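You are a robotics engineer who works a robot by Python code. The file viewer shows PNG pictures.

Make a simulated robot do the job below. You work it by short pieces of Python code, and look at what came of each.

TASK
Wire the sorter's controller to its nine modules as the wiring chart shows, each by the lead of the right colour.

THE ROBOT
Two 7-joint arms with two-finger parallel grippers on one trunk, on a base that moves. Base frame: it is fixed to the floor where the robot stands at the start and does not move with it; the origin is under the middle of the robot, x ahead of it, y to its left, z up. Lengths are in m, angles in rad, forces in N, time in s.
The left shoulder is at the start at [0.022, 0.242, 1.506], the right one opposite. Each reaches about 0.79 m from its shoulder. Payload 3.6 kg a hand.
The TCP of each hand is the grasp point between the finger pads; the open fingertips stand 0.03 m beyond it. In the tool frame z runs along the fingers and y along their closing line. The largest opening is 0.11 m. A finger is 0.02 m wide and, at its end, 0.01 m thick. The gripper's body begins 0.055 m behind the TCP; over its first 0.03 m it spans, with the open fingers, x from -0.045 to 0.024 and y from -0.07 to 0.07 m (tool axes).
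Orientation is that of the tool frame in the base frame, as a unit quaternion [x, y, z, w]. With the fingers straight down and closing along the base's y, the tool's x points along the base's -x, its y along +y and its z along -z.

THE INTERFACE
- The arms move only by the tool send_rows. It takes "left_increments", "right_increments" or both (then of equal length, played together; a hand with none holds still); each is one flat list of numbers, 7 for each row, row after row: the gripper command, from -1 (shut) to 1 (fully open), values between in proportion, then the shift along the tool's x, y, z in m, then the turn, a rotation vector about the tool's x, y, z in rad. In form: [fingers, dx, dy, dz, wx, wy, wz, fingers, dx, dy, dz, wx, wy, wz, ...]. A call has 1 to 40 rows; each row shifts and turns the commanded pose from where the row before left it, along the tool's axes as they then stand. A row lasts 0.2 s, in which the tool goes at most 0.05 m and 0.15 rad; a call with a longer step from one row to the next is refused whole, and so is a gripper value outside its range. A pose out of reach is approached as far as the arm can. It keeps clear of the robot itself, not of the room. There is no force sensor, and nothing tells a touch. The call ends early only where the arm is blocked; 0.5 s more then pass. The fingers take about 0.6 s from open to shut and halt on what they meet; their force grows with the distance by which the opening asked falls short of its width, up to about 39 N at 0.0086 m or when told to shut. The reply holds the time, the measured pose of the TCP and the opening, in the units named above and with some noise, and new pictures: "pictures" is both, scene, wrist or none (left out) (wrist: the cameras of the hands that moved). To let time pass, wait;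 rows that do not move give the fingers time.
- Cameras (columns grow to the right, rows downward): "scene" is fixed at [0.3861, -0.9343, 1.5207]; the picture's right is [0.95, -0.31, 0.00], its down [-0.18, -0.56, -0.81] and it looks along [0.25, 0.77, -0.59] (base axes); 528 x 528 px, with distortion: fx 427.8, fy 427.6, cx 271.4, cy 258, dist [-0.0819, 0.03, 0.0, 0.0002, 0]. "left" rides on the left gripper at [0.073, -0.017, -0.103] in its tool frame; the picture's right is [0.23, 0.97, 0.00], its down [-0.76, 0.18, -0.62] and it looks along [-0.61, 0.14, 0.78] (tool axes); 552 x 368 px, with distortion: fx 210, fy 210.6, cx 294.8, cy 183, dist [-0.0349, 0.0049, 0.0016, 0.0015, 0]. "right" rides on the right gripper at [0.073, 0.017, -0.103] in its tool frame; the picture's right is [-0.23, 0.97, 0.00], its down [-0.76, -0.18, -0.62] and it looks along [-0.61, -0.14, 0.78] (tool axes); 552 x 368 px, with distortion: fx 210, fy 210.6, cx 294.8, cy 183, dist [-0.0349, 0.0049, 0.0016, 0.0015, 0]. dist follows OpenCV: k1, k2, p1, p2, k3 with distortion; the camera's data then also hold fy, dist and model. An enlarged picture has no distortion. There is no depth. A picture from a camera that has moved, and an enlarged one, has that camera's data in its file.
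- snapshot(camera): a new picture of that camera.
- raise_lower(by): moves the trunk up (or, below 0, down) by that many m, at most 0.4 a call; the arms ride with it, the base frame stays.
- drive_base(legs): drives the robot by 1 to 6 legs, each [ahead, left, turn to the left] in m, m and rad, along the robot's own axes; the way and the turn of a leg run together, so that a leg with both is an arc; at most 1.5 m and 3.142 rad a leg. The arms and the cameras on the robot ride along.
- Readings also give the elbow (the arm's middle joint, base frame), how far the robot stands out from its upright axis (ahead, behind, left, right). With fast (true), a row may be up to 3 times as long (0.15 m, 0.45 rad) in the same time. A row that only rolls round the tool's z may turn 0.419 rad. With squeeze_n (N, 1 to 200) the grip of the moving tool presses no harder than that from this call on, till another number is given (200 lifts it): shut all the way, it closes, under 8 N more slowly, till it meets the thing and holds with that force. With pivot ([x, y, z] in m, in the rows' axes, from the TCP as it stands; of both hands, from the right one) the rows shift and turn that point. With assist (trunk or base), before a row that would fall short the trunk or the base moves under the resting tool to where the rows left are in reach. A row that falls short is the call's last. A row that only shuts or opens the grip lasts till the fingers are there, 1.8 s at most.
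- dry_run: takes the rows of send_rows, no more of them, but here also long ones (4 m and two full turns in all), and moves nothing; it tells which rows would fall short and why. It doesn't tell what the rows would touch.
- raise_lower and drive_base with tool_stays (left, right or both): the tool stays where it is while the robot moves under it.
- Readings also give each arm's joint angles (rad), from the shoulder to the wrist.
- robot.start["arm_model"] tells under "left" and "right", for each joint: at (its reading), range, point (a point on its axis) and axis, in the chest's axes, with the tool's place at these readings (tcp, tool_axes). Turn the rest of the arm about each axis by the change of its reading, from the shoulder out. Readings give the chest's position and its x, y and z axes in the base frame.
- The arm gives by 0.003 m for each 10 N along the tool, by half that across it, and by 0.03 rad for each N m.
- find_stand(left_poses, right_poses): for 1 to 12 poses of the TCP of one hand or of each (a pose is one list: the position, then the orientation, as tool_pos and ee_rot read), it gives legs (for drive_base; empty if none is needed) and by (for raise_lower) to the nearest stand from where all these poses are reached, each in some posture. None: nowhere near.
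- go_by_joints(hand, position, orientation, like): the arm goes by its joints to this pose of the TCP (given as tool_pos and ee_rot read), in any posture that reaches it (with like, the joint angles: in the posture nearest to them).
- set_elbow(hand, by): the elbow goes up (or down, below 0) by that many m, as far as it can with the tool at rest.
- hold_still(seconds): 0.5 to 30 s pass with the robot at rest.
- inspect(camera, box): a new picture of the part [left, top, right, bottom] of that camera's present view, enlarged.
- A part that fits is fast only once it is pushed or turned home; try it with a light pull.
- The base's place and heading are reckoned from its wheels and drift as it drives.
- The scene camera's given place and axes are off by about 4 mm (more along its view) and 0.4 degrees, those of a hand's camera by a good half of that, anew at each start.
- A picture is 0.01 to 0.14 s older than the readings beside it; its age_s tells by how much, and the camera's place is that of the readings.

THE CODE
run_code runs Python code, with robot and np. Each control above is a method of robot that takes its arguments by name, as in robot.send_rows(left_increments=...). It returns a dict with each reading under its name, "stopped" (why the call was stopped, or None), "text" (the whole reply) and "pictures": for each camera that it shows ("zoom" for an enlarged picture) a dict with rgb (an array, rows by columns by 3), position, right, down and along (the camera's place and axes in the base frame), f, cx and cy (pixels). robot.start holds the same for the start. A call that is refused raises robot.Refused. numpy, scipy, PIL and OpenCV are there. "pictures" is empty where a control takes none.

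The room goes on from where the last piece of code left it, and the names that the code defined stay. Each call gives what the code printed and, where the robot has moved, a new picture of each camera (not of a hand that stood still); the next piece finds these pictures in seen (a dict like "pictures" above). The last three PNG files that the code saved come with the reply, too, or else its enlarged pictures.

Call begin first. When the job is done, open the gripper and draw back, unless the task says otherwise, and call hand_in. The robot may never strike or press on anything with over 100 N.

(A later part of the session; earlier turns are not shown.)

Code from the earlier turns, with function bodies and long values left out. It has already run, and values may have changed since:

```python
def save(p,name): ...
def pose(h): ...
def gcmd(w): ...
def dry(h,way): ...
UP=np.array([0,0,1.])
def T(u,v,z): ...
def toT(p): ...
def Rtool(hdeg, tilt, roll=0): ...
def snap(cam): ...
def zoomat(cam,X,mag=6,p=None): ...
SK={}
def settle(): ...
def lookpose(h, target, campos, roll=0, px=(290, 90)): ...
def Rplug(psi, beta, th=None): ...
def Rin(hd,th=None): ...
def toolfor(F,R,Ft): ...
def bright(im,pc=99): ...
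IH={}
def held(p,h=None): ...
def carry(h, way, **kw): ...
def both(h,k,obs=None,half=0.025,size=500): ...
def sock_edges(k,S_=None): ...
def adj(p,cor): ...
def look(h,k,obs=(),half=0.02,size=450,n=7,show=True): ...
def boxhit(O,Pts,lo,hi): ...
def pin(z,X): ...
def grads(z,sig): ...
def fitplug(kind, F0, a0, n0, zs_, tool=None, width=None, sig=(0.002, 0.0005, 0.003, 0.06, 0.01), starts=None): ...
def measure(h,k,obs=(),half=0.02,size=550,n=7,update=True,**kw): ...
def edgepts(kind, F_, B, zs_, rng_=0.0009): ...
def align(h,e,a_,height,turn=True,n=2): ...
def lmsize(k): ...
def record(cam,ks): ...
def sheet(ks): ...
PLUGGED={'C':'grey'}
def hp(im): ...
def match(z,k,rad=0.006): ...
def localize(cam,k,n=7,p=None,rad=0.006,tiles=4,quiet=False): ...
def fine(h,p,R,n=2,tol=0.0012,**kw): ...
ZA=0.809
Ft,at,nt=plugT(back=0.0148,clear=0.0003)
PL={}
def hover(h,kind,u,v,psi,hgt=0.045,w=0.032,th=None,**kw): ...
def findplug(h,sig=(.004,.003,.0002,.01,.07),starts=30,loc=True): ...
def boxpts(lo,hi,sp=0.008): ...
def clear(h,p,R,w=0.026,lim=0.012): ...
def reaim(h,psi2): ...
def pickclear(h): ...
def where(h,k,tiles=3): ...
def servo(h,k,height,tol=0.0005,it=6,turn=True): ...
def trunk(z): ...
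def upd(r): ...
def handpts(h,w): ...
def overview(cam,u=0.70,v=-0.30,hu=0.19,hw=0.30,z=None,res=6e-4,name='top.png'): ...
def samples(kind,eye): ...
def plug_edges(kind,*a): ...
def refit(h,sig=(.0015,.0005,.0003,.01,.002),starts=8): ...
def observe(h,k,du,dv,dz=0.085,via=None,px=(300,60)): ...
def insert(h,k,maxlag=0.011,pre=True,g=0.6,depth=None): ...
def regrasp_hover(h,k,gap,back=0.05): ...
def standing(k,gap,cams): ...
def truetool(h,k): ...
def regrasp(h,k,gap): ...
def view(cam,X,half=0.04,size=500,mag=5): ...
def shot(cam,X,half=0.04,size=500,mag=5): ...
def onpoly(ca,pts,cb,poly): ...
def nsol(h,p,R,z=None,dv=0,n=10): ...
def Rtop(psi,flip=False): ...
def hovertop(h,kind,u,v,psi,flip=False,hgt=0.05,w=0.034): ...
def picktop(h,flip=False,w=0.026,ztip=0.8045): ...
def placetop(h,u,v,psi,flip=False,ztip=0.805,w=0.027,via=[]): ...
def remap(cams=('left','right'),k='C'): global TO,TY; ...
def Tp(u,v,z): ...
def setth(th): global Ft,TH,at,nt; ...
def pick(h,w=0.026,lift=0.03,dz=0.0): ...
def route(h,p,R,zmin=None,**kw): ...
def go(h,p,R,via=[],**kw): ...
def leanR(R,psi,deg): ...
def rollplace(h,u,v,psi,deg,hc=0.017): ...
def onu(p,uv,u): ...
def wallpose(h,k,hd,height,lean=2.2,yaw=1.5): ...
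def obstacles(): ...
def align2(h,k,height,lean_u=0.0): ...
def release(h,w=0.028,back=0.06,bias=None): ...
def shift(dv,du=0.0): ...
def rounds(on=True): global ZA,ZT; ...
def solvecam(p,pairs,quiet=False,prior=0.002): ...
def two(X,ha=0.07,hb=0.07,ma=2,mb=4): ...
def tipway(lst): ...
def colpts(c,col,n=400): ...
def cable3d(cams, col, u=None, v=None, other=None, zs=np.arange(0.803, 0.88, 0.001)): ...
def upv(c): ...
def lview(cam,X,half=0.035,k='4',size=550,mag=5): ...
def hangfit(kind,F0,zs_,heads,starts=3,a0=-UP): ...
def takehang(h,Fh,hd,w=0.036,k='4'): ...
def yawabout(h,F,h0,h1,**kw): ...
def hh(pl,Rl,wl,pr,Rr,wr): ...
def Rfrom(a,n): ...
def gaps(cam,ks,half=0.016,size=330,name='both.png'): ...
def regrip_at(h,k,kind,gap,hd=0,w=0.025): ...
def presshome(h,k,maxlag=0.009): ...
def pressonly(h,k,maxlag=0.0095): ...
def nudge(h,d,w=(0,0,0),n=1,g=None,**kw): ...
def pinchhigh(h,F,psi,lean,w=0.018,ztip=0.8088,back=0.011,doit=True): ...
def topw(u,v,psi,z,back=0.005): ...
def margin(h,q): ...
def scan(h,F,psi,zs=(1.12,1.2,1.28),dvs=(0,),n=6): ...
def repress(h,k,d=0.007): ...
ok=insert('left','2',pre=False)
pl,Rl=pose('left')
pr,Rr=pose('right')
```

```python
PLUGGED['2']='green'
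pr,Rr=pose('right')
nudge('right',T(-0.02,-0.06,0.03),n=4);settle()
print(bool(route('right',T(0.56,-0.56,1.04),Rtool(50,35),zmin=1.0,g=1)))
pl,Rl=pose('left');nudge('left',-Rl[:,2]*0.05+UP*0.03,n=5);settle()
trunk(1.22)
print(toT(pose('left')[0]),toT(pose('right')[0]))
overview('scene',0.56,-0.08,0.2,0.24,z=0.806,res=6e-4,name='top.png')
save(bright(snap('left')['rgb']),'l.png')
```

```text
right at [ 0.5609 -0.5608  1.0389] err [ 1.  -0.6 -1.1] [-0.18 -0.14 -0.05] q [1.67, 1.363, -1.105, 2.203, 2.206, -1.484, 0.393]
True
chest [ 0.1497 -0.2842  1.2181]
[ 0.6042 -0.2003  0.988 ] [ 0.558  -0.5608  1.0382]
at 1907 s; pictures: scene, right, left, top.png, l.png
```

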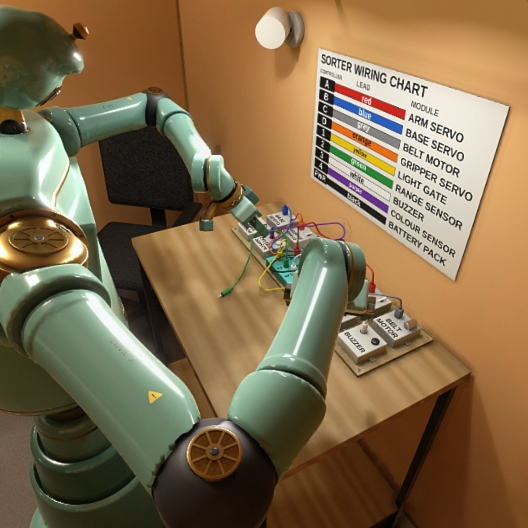

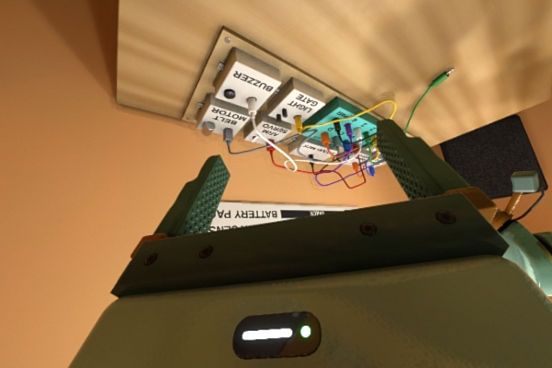

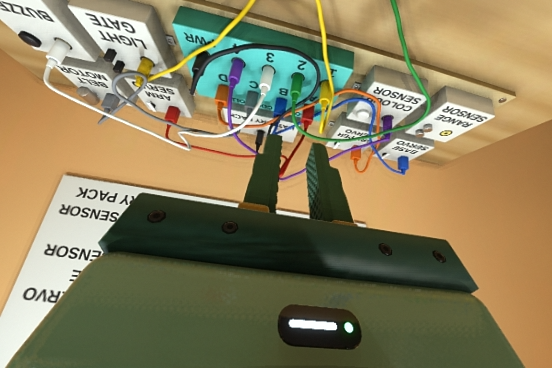

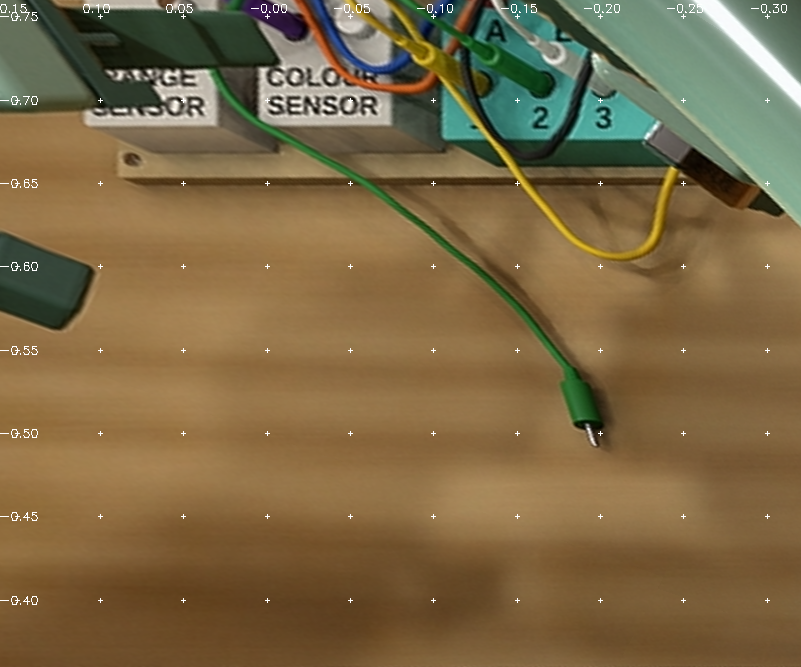

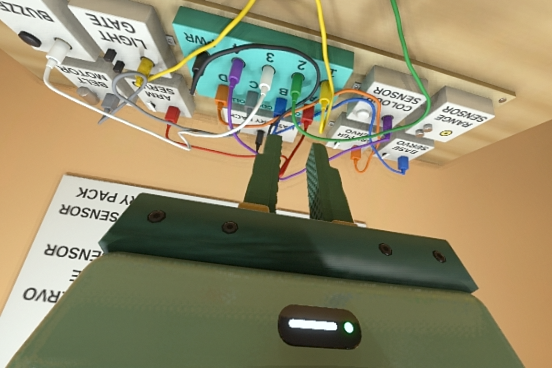

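```python
F=T(0.505,-0.192,ZA)
for th in (55,45,40):
    setth(th)
    for psi in(-158,-140,-125):
        print(th,psi,scan('left',F,psi,zs=(1.15,1.22,1.3),dvs=(0,0.1),n=5))
setth(55)
```

```text
55 -158 ([(0.24, 1.22, 0, [1.0, 0.1, -0.9, 0.7, 2.5, -2.6, 1.9]), (0.2, 1.15, 0.1, [1.2, 0.1, -1.1, 1.0, 2.7, -2.4, 2.1])], [('fing', 'table', np.float64(1.4))])
55 -140 ([(0.38, 1.22, 0, [0.9, 0.4, -1.0, 1.0, 2.5, -2.2, 1.9]), (0.28, 1.22, 0.1, [1.1, 0.2, -1.4, 0.9, 2.6, -1.8, 1.8]), (0.15, 1.15, 0, [1.2, 0.6, -1.4, 1.4, 2.7, -1.8, 1.9])], [('fing', 'table', np.float64(1.4))])
55 -125 ([(0.68, 1.3, 0, [0.7, 0.3, -0.7, 0.7, 2.2, -1.9, 1.7]), (0.67, 1.22, 0.1, [0.8, 0.3, -0.8, 1.2, 2.2, -1.8, 2.1]), (0.51, 1.22, 0, [0.8, 0.5, -0.9, 1.2, 2.4, -1.9, 2.0])], [('fing', 'table', np.float64(1.4))])
45 -158 ([(0.4, 1.22, 0.1, [1.0, 0.0, -1.1, 0.7, 2.3, -2.2, 1.9]), (0.24, 1.15, 0, [1.3, 0.5, -1.4, 1.3, 2.6, -2.1, 1.9]), (0.16, 1.15, 0.1, [1.0, 0.1, -0.8, 1.2, 2.5, -2.7, 2.5])], [('fing', 'table', np.float64(1.4))])
45 -140 ([(0.61, 1.22, 0.1, [0.9, 0.2, -1.1, 1.1, 2.2, -1.9, 2.0]), (0.52, 1.15, 0.1, [0.9, 0.2, -0.8, 1.4, 2.3, -2.3, 2.5]), (0.44, 1.15, 0, [1.0, 0.5, -0.9, 1.5, 2.4, -2.1, 2.3])], [('fing', 'table', np.float64(1.4))])
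45 -125 ([(0.66, 1.3, 0, [0.8, 0.4, -1.1, 1.0, 2.2, -1.6, 1.7]), (0.58, 1.3, 0.1, [0.9, 0.3, -1.4, 0.9, 2.3, -1.4, 1.7]), (0.29, 1.22, 0.1, [0.5, -0.1, -0.2, 1.3, 1.8, -2.5, 2.4])], [('fing', 'table', np.float64(1.4))])
40 -158 ([(0.51, 1.3, 0, [0.9, 0.1, -1.0, 0.6, 2.0, -2.1, 1.5]), (0.46, 1.22, 0, [1.1, 0.4, -1.4, 1.1, 2.4, -2.0, 1.7]), (0.37, 1.15, 0.1, [1.0, 0.1, -0.9, 1.3, 2.4, -2.5, 2.4])], [('fing', 'table', np.float64(1.4))])
40 -140 ([(0.69, 1.3, 0, [0.8, 0.3, -1.0, 0.9, 2.0, -1.9, 1.7]), (0.67, 1.22, 0, [0.9, 0.5, -1.0, 1.3, 2.2, -2.0, 2.0]), (0.41, 1.3, 0.1, [0.8, 0.0, -0.9, 0.7, 1.8, -1.9, 1.8])], [('fing', 'table', np.float64(1.4))])
40 -125 ([(0.72, 1.22, 0, [0.6, 0.4, -0.6, 1.5, 2.0, -2.1, 2.3]), (0.63, 1.3, 0.1, [0.8, 0.2, -1.1, 1.0, 1.9, -1.5, 1.9]), (0.62, 1.15, 0, [1.1, 0.8, -1.2, 1.7, 2.2, -1.6, 2.3])], [('fing', 'table', np.float64(1.4))])
at 1907 s; pictures: none, as the robot has not moved
```

```python
setth(46)
for hd in (0,-20,-40):
    R=Rin(hd);p=SK['range']-R@Ft
    out=[]
    for z in (1.11,1.2):
        s_=nsol('left',p,R,z=z,dv=0,n=5)
        if s_: q=max(s_,key=lambda q:margin('left',q));out.append((round(margin('left',q),2),z,np.round(q,1).tolist()))
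    print(hd,out,clear('left',p,R,0.02,0.015))
PL['left']=('jack',F,-150)
print(pickclear('left'))
R=Rplug(-150,0);p=toolfor(F,R,Ft)
print(hh(p+UP*0.045,R,0.03,*pose('right'),0.11), clear('left',p,R,0.03,0.04))
```

```text
0 [(0.54, 1.11, [0.8, 1.0, -0.6, 2.0, 1.0, -1.4, 1.1]), (0.82, 1.2, [0.7, 0.8, -0.7, 1.7, 0.8, -1.1, 1.0])] [('fing', 'rangem', np.float64(4.7)), ('fing', 'rangeknob', np.float64(5.0))]
-20 [(0.64, 1.11, [0.8, 1.1, -0.6, 1.9, 1.3, -1.1, 0.6]), (0.92, 1.2, [0.5, 0.7, -0.4, 1.6, 1.1, -1.1, 0.2])] [('fing', 'rangeknob', np.float64(4.6)), ('fing', 'rangem', np.float64(4.7))]
-40 [(0.83, 1.11, [0.8, 1.0, -0.5, 1.7, 1.7, -1.2, -0.1]), (0.08, 1.2, [1.7, 1.0, -2.3, 1.4, 2.8, -0.3, -1.1])] [('fing', 'rangem', np.float64(4.7)), ('fing', 'rangeknob', np.float64(6.6))]
[('fing', 'table', np.float64(1.4))]
(293.8, 'cam', 'fing') [('fing', 'table', np.float64(1.4)), ('box', 'table', np.float64(33.2)), ('box', 'ctrl', np.float64(39.2))]
at 1907 s; pictures: none, as the robot has not moved
```

```python
print(hover('left','jack',0.505,-0.192,-155,hgt=0.05,w=0.03,zmin=1.0))
save(bright(snap('left')['rgb']),'l.png')
```

```text
left at [ 0.5309 -0.1823  0.8817] err [-0.3 -2.8  2.6] [ 0.07  0.39 -0.17] q [1.114, 0.417, -1.244, 1.208, 2.574, -2.185, 1.988]
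  fit 0.569 [1.27 4.64 0.  ] [-0.1 -5.3]
  fit 0.569 [1.24 4.65 0.03] [-0.3 -5.3]
  fit 0.569 [ 1.27  4.65 -0.  ] [-0.1 -5.3]
plug [ 0.5058 -0.1967  0.8078] -160.3
True
at 1913 s; pictures: scene, left, plug.png, l.png
```

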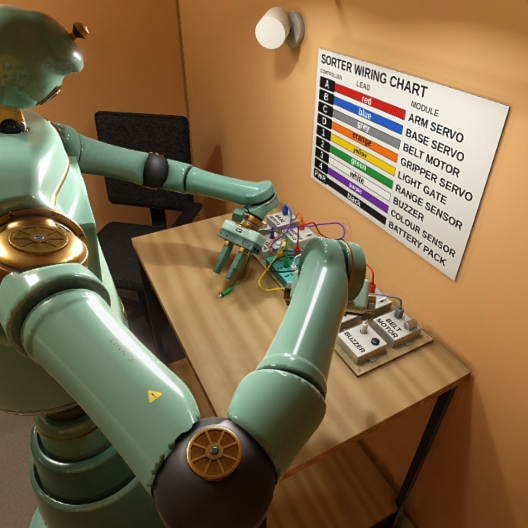

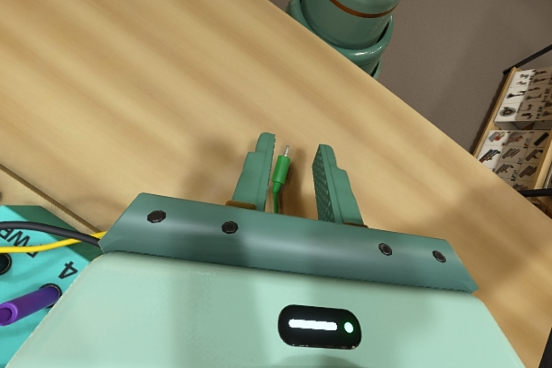

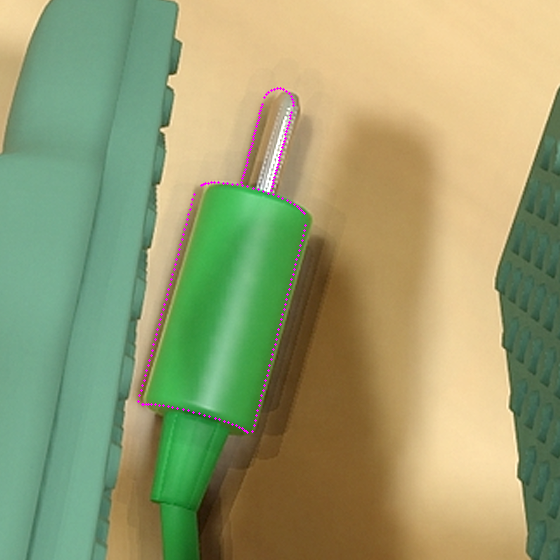

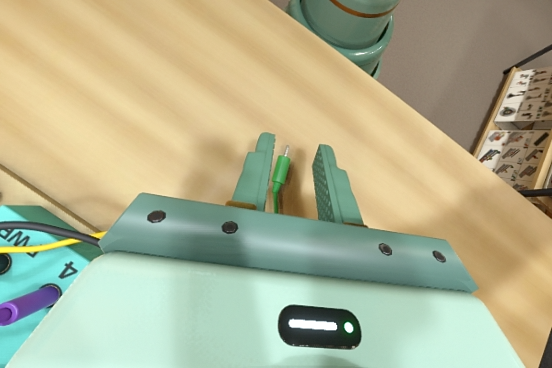

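```python
robot.hold_still(seconds=0.6)
findplug('left')
reaim('left',-155)
print(pickclear('left'))
kind,F,psi=PL['left'];R=Rplug(psi,0);p=toolfor(F,R,Ft)
print(dry('left',[(p+UP*0.018,R),(p,R)]))
```

```text
fit 0.581 [0.07 0.07 0.01] [-0.1  0. ]
  fit 0.581 [0.07 0.07 0.01] [-0.2  0. ]
  fit 0.581 [ 0.09  0.07 -0.02] [-0.1  0. ]
plug [ 0.5058 -0.1968  0.8078] -160.3
[('fing', 'table', np.float64(1.4))]
every row is in reach
at 1913 s; pictures: scene, plug.png
```

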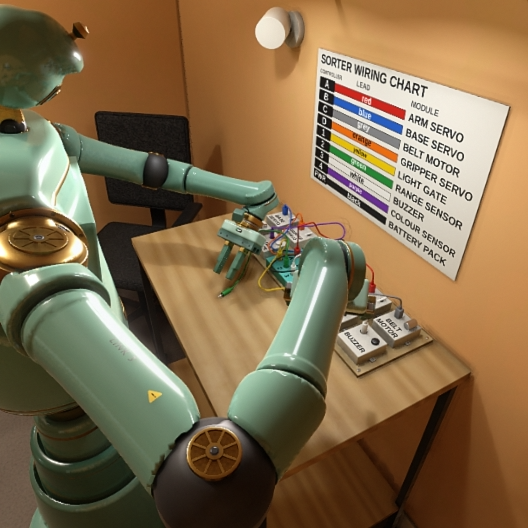

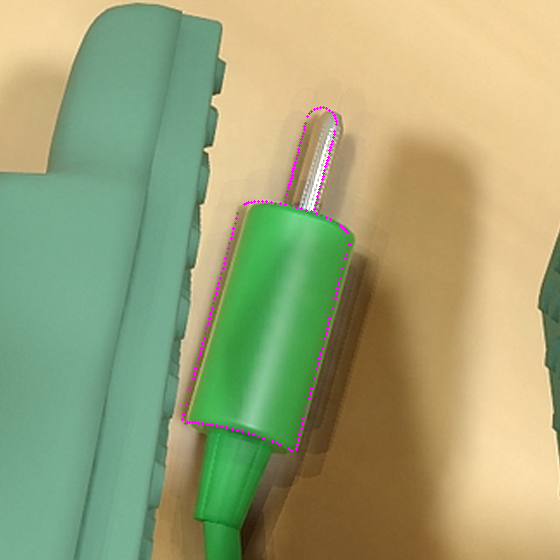

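```python
pick('left',w=0.028)
s=toT(SK['range'])
way=[(T(0.51,-0.19,0.90),-155,15),(T(0.56,-0.10,1.0),-170,55),(T(0.66,0.0,1.04),-195,90),(T(s[0],s[1],1.04),-200,90),(T(s[0],s[1],0.93),-200,90)]
print(carry('left',way,test=True))
```

```text
left at [ 0.5362 -0.1844  0.8467] err [ 1.   0.4 -0.4] [-0.02 -0.24  0.1 ] q [1.068, 0.356, -1.227, 1.073, 2.487, -2.159, 1.876]
FEW LANDMARKS left []
corner z 0.8025 off [1.5 0.7 0. ]
FEW LANDMARKS left []
corner z 0.7998 [-1.  -0.4 -1.5]
width 0.0114 0.0114
  fit 0.605 [ 0.13 -0.41 -0.07] [ 0.4 -0.1]
  fit 0.605 [ 0.13 -0.41 -0.04] [ 0.4 -0.1]
  fit 0.605 [ 0.11 -0.41 -0.04] [ 0.4 -0.1]
in hand a,y,n [17.3  0.4  7.9]
every row is in reach
at 1922 s; pictures: scene, left, held.png
```

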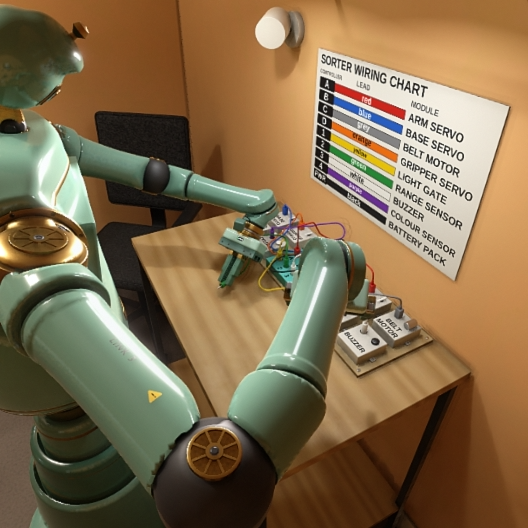

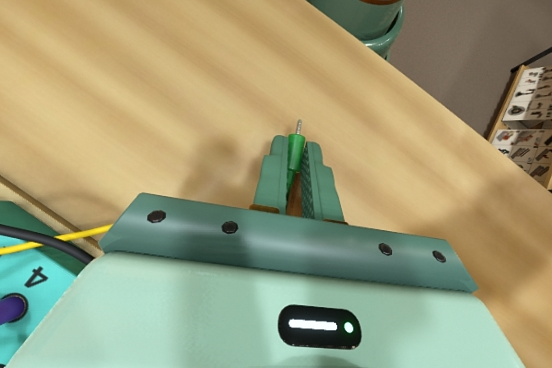

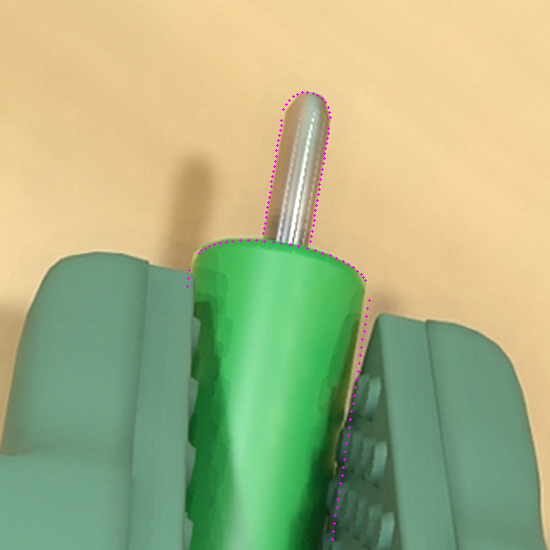

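```python
r=carry('left',way[:4],step=0.02);print(bool(r))
save(bright(snap('left')['rgb']),'l.png')
z=zoomat('scene',T(0.70,-0.06,0.93),3.5);save(bright(z['rgb']),'s.png')
```

```text
left at [0.7017 0.0456 1.0735] err [ 0.1 -0.6  1.5] [-0.08 -0.11  0.24] q [0.929, 0.997, -0.553, 1.784, 1.499, -1.428, 0.607]
True
at 1927 s; pictures: scene, left, l.png, s.png
```

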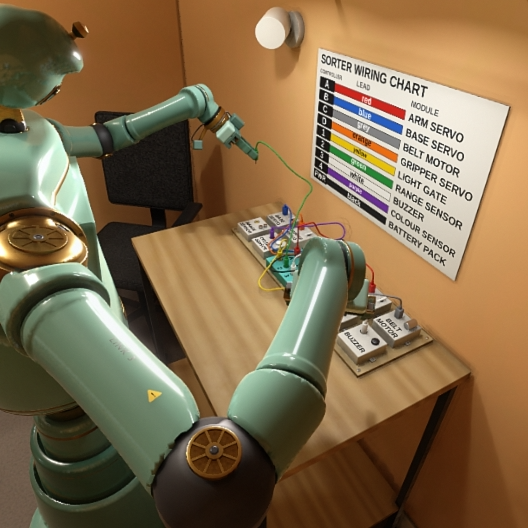

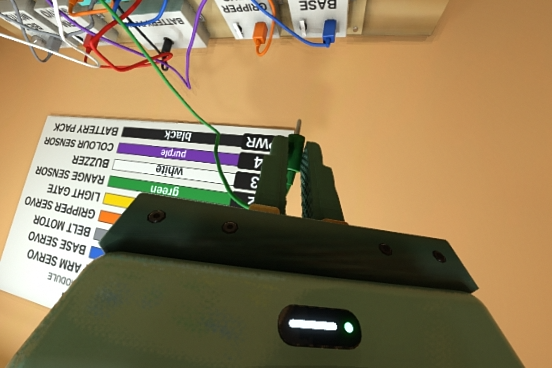

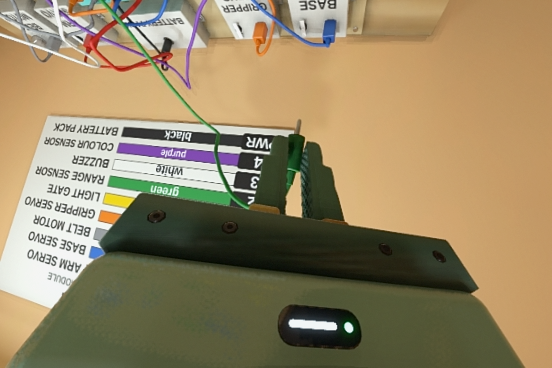

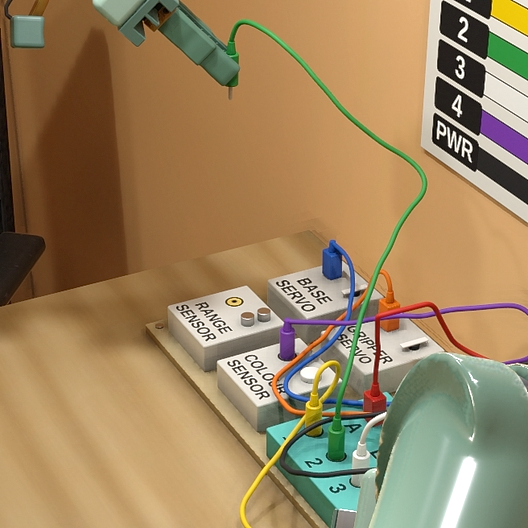

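```python
r=carry('left',[(T(s[0],s[1],0.905),-200,90)],step=0.012);print(bool(r))
trunk(1.13)
pl,Rl=pose('left')
for off in [(-0.21,-0.24,0.16),(-0.15,-0.27,0.17),(-0.19,-0.22,0.14)]:
    p_,R_=lookpose('right',SK['range']+UP*0.015,SK['range']+T(*off),roll=180,px=(300,60))
    s_=nsol('right',p_,R_,z=1.13,dv=0,n=5)
    print(off,toT(p_).round(3),[hh(pl-UP*d,Rl,0.012,p_,R_,0.11) for d in (0,0.068)],hh(pl-UP*0.068-Rl[:,2]*0.06,Rl,0.02,p_,R_,0.11),clear('right',p_,R_,0.11,0.05),[round(margin('right',q),2) for q in s_])
```

```text
left at [0.6984 0.0462 0.9357] err [-3.2 -0.5 -1.3] [0.23 0.01 0.12] q [0.651, 0.925, -0.576, 1.681, 1.218, -1.068, 0.426]
True
chest [ 0.1791 -0.2835  1.1303]
(-0.21, -0.24, 0.16) [ 0.606 -0.116  1.003] [(73.9, 'body', 'fing'), (87.4, 'body', 'fing')] (74.0, 'body', 'fing') [] []
(-0.15, -0.27, 0.17) [ 0.646 -0.128  1.008] [(83.5, 'body', 'fing'), (92.1, 'body', 'fing')] (88.1, 'body', 'fing') [] [0.36, 0.08, 0.08]
(-0.19, -0.22, 0.14) [ 0.625 -0.095  0.985] [(48.1, 'body', 'fing'), (55.3, 'body', 'fing')] (48.5, 'body', 'fing') [] []
at 1933 s; pictures: scene, left
```

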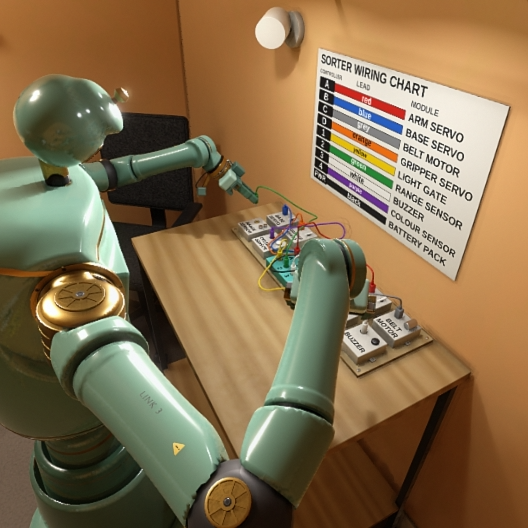

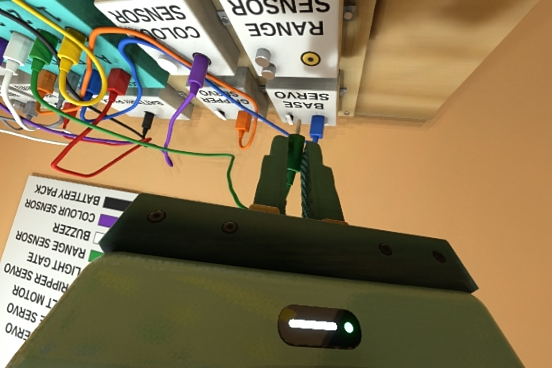

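```python
_=observe('right','range',-0.16,-0.29,0.17)
print(bool(_))
if _:
    e=measure('left','range',['right'],sig=(.0015,.0007,.0015,.02,.003),starts=8)
    save(bright(snap('right')['rgb']),'r.png')
```

```text
right at [ 0.6349 -0.1458  1.0114] err [-1.1  1.4  0.1] [-0.01 -0.2   0.38] q [1.513, 0.173, -1.299, 1.702, 1.243, -1.058, 0.731]
True
  loc left 11 shift [-1.4  0.1 -0.5] turn [-0.08 -0.13  0.2 ] px 0.2
  loc right 7 shift [-0.6  0.3 -0.3] turn [ 0.06 -0.09  0.08] px 0.17
  fit 0.642 [ 0.3   0.21 -0.27] [ 0.5 -0.1]
  fit 0.641 [ 0.28  0.21 -0.29] [ 0.8 -0. ]
  fit 0.640 [ 0.31  0.21 -0.28] [ 0.6 -0.1]
tip - socket [-2.58  0.21 52.62] axis [-0.015  0.002 -1.   ] | in hand a,n from corner 17.6 7.7 pitch 0.9
at 1937 s; pictures: scene, right, both.png, r.png
```

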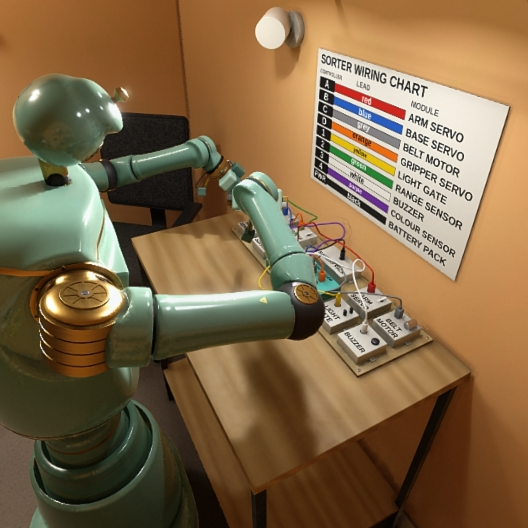

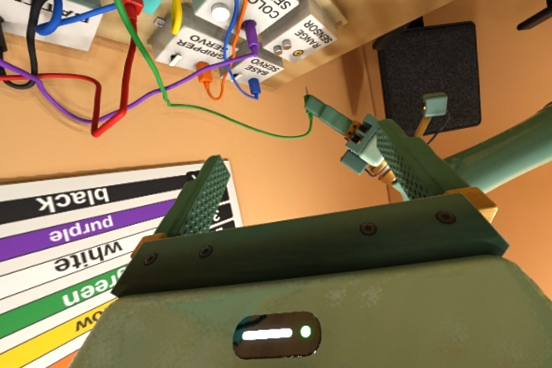

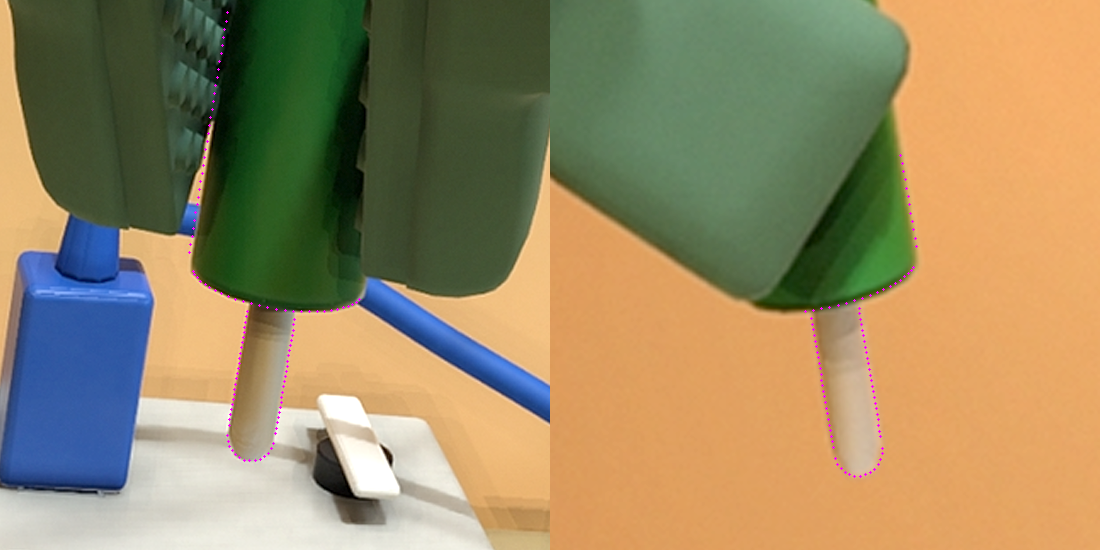

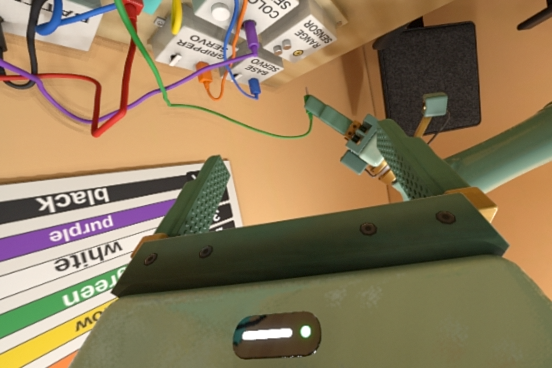

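```python
nudge('left',-e[0]*[1,1,0]-UP*0.032,n=6);settle()
e=measure('left','range',['right'],sig=(.0015,.0007,.0015,.02,.003),starts=8)
R=pose('left')[1];pf=SK['range']-R@IH['left'][1]
print(clear('left',pf,R,0.012,0.015),clear('left',pf,R,0.02,0.015))
_=look('left','range',['right'],half=0.03)
```

```text
loc left 11 shift [-1.9  0.5 -0.2] turn [-0.08 -0.15  0.18] px 0.22
  loc right 7 shift [-0.6  0.3 -0.3] turn [ 0.05 -0.08  0.08] px 0.17
  fit 0.612 [-0.03  0.08  0.04] [0.2 0. ]
  fit 0.611 [-0.02  0.15  0.01] [ 0.5 -0.1]
  fit 0.611 [-0.02  0.15  0.02] [ 0.4 -0.1]
tip - socket [-0.93 -0.14 20.5 ] axis [-0.017  0.003 -1.   ] | in hand a,n from corner 17.6 7.7 pitch 1.1
[('fing', 'rangem', np.float64(5.1)), ('fing', 'rangeknob', np.float64(8.0))] [('fing', 'rangeknob', np.float64(4.4)), ('fing', 'rangem', np.float64(5.1))]
  loc left 11 shift [-1.9  0.5 -0.2] turn [-0.08 -0.15  0.18] px 0.22
tip - socket [-0.93 -0.14 20.5 ] axis [-0.017  0.003 -1.   ] n [-0.942  0.335  0.017]
  loc right 7 shift [-0.6  0.3 -0.3] turn [ 0.05 -0.08  0.08] px 0.17
at 1939 s; pictures: scene, left, both.png
```

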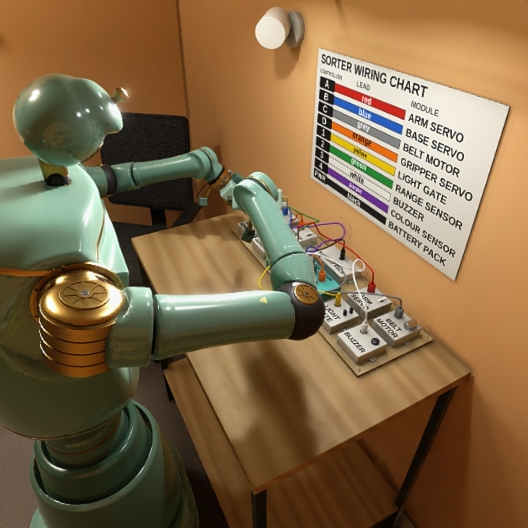

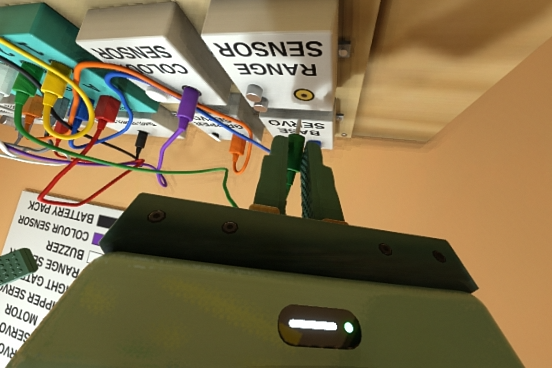

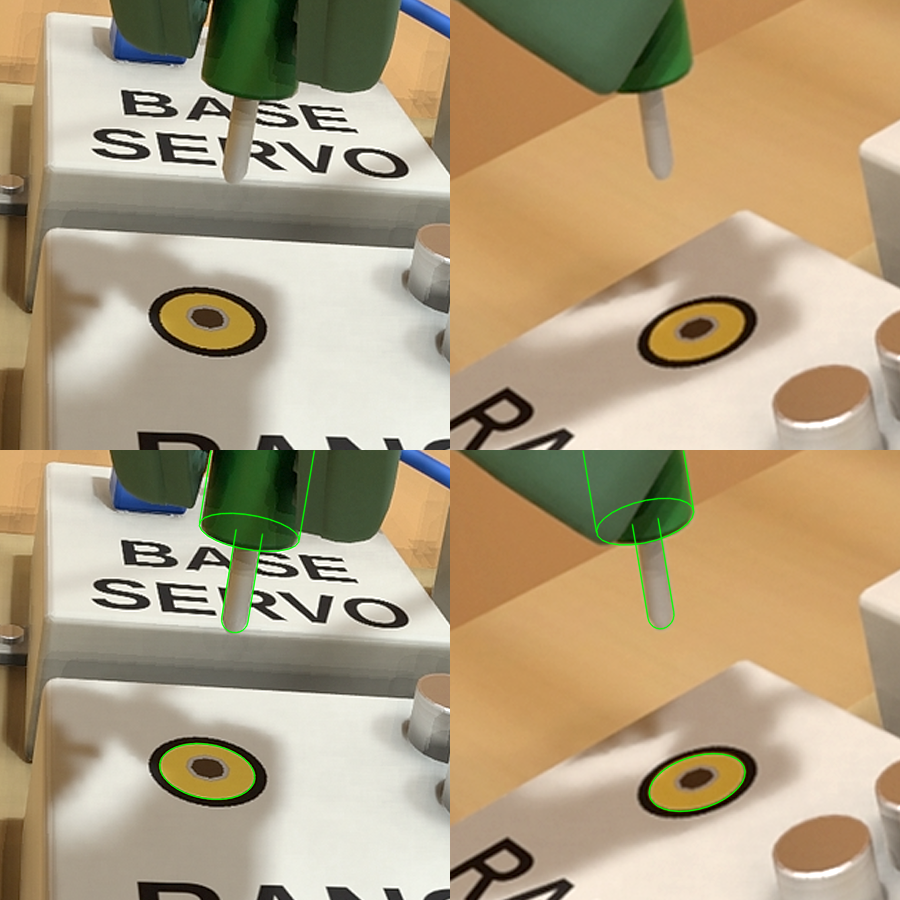

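```python
ok=insert('left','range',depth=0.0065);print(ok)
_=look('left','range',['right'])
```

```text
[('pre', [0.5, 0.5, 8.6], [-0.0, 0.003]), (0.0, [1.3, -0.3, 6.0]), (0.0, [-0.3, 0.3, 1.9]), (0.6, [-0.1, -1.0, -0.5]), (1.0, [-0.0, -0.1, -2.5]), (2.0, [0.1, -0.1, -3.5]), (1.5, [-0.0, -0.1, -6.0])]
True
  loc left 7 shift [ 0.1  0.4 -0.3] turn [-0.08 -0.07  0.15] px 0.17
tip - socket [-0.11 -0.05 -5.98] axis [ 0.003  0.003 -1.   ] n [-0.942  0.334 -0.002]
  loc right 7 shift [-0.6  0.3 -0.2] turn [ 0.06 -0.08  0.08] px 0.16
at 1949 s; pictures: scene, left, both.png
```

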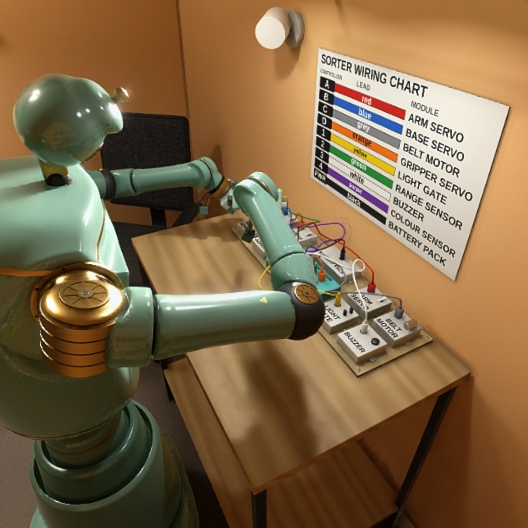

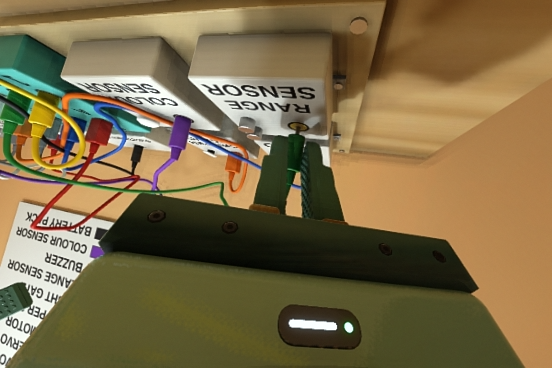

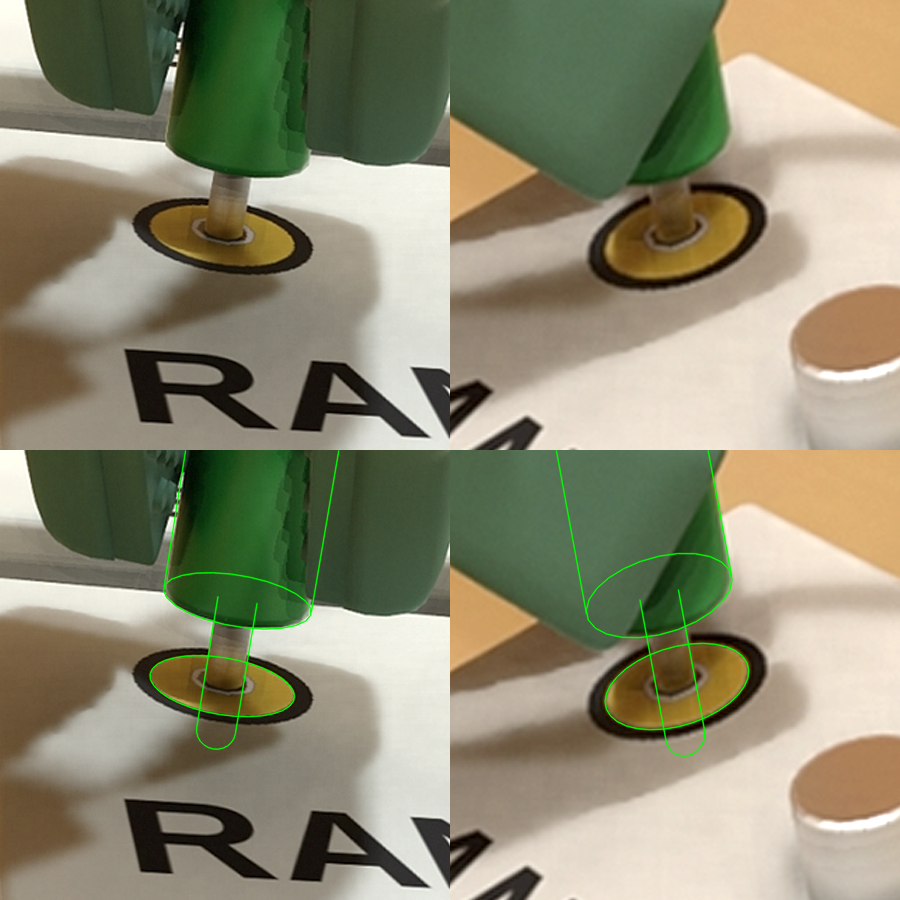

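```python
ok=insert('left','range',pre=False);print(ok)
repress('left','range')
_=look('left','range',['right'])
```

```text
[(2.2, [0.0, -0.1, -7.8]), (4.9, [0.1, -0.1, -9.0]), (5.3, [0.0, -0.1, -12.7]), (6.5, [-0.1, -0.0, -13.8]), (8.1, [0.5, -0.4, -14.1])]
lag 8.1 deepest -14.14 under a light pull [ -0.08  -0.01 -13.7 ]
True
repress [-13.75 -13.91 -13.9 ]
  loc left 5 shift [-1.  -0.7  0.2] turn [-0.04 -0.05  0.08] px 0.18
tip - socket [ -0.01  -0.04 -13.9 ] axis [-0.004  0.001 -1.   ] n [-0.942  0.337  0.005]
  loc right 6 shift [-0.6  0.3 -0.3] turn [ 0.06 -0.09  0.08] px 0.17
at 1960 s; pictures: scene, left, both.png
```

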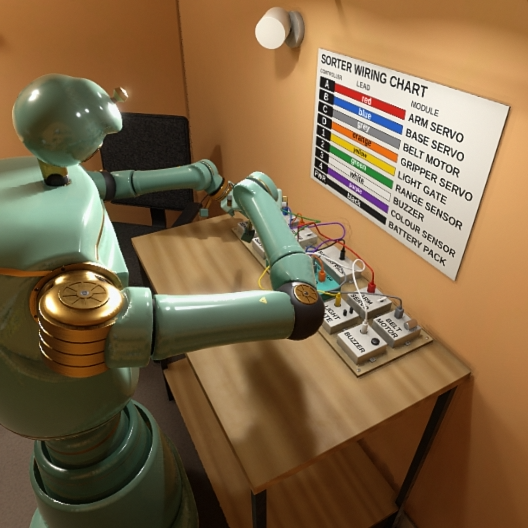

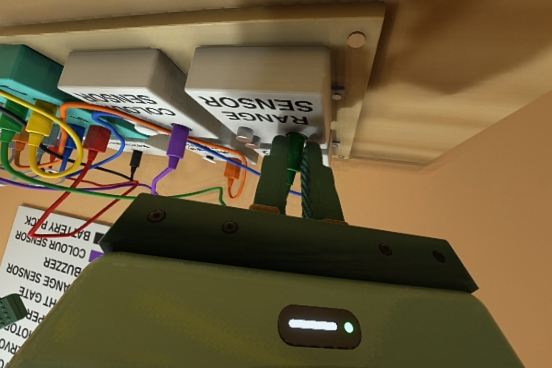

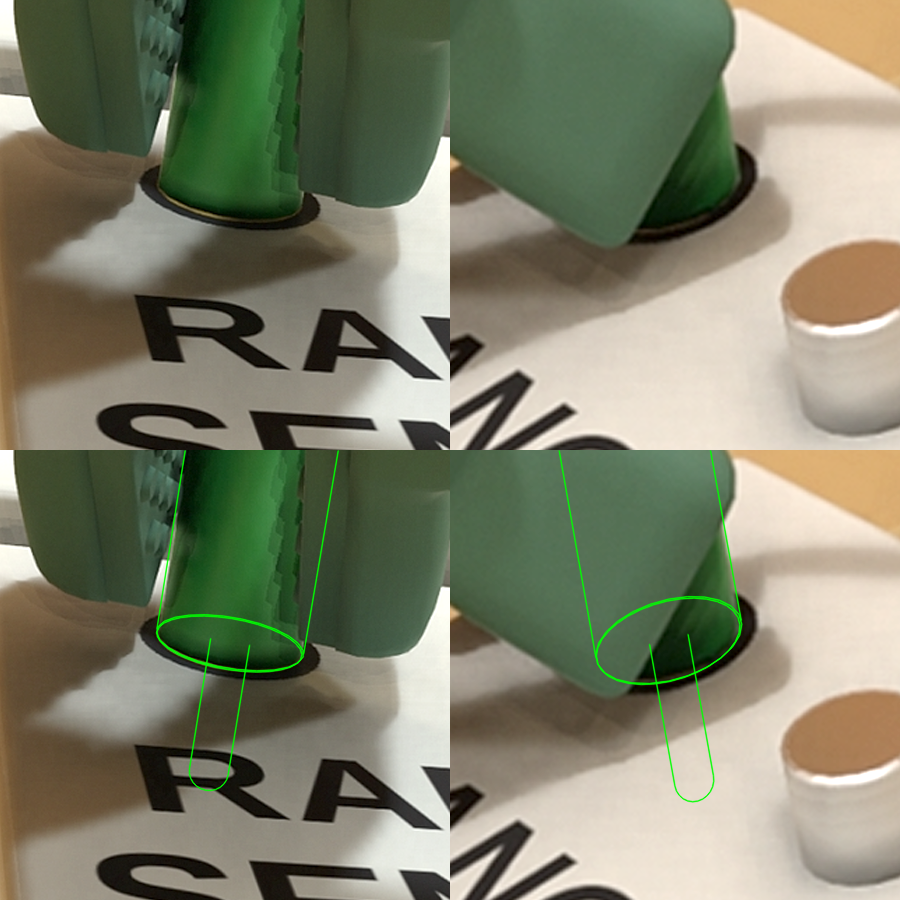

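```python
PLUGGED['range']='green'
release('left',0.019,back=0.07)
gaps('left',['range','colour','base','grip'],0.014,400)
save(bright(snap('right')['rgb']),'r.png')
```

```text
  loc left 10 shift [-0.4  0.6 -0.1] turn [-0.04 -0.13  0.22] px 0.16
at 1965 s; pictures: scene, left, both.png, r.png
```

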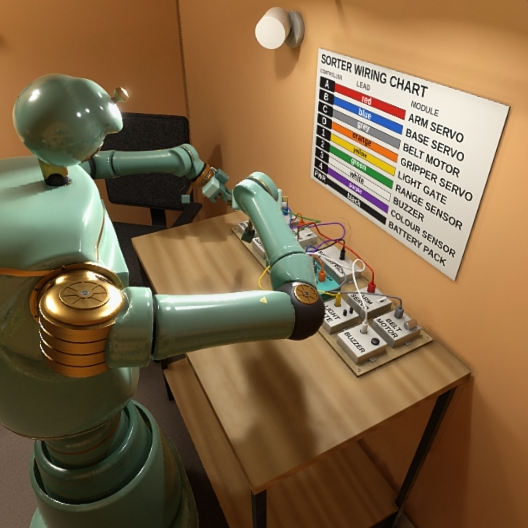

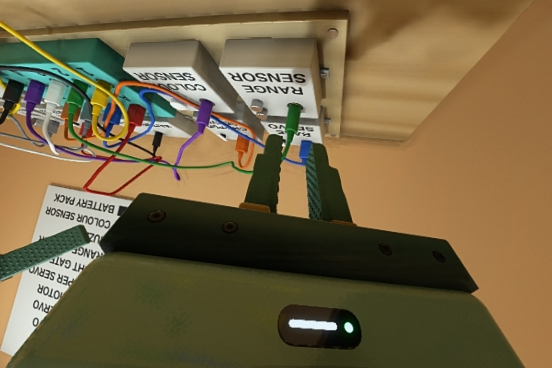

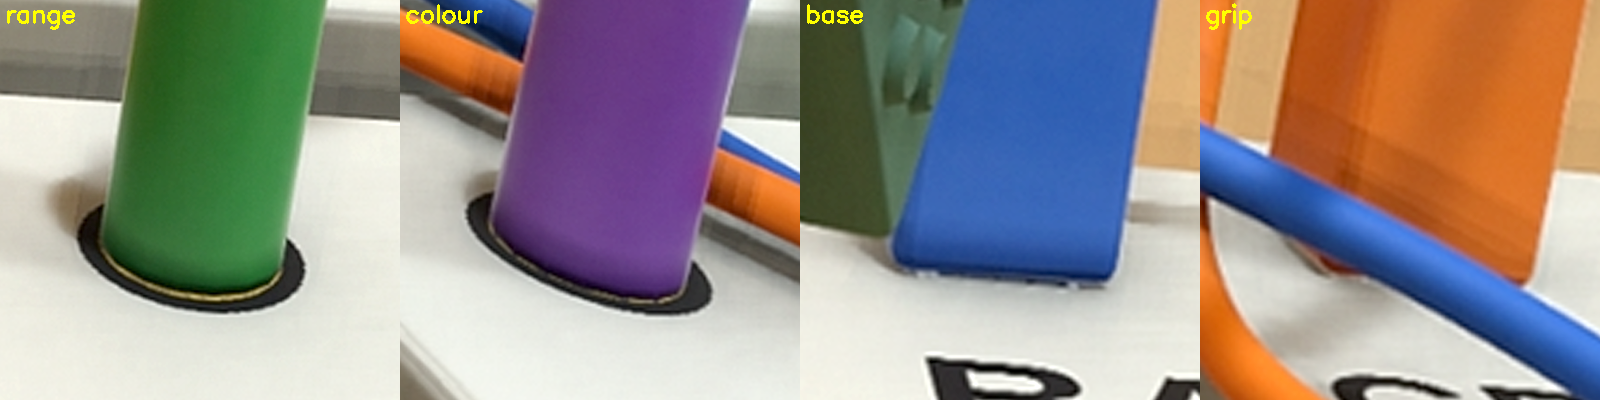

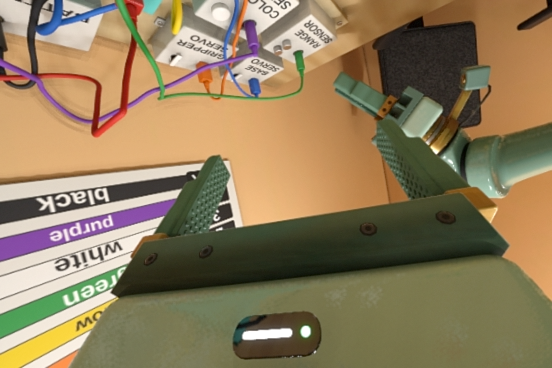

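```python
nudge('right',T(-0.04,-0.07,0.03),n=5);settle()
print(bool(route('right',T(0.56,-0.56,1.04),Rtool(50,35),zmin=1.04,g=1)))
def lowview(h,tgt,cam,px=(300,70),w=0.06,zmin=0.98):
    p_,R_=lookpose(h,tgt,cam,roll=180,px=px);o='right' if h=='left' else 'left'
    c=clear(h,p_,R_,w,0.04);d=hh(p_,R_,w,*pose(o),0.11) if h=='left' else hh(*pose(o),0.11,p_,R_,w)
    print('tcp',toT(p_).round(3),c,d)
    if (c and c[0][2]<20) or d[0]<40: print('not moved');return False
    return bool(route(h,p_,R_,zmin=zmin,g=gcmd(w)))
pl,Rl=pose('left');nudge('left',-Rl[:,2]*0.04+T(-0.02,0,0.01),n=4);settle()
if lowview('left',T(0.76,-0.13,0.84),T(0.53,-0.06,0.885)):
    gaps('left',['grip','A','1','2'],0.014,400,name='g1.png')
    gaps('left',['B','batt','C','D'],0.014,400,name='g2.png')
```

```text
right at [ 0.5591 -0.5623  1.0395] err [-0.5 -2.4 -0.5] [ 0.18 -0.05 -0.07] q [1.602, 1.365, -1.129, 2.196, 2.147, -1.419, 0.346]
True
tcp [ 0.651 -0.085  0.917] [('fing', 'reliefcolour', np.float64(35.6))] (385.4, 'body', 'fing')
left at [ 0.6484 -0.0866  0.9162] err [-2.  -1.5 -0.7] [ 0.12 -0.01  0.22] q [0.398, 0.799, -0.457, 2.255, 0.483, -0.977, 0.922]
  loc left 7 shift [-0.9  0.6  0.7] turn [-0.1  -0.04  0.17] px 0.29
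  loc left 7 shift [-0.9  0.6  0.7] turn [-0.1  -0.04  0.17] px 0.29
at 1976 s; pictures: scene, right, left, g1.png, g2.png
```

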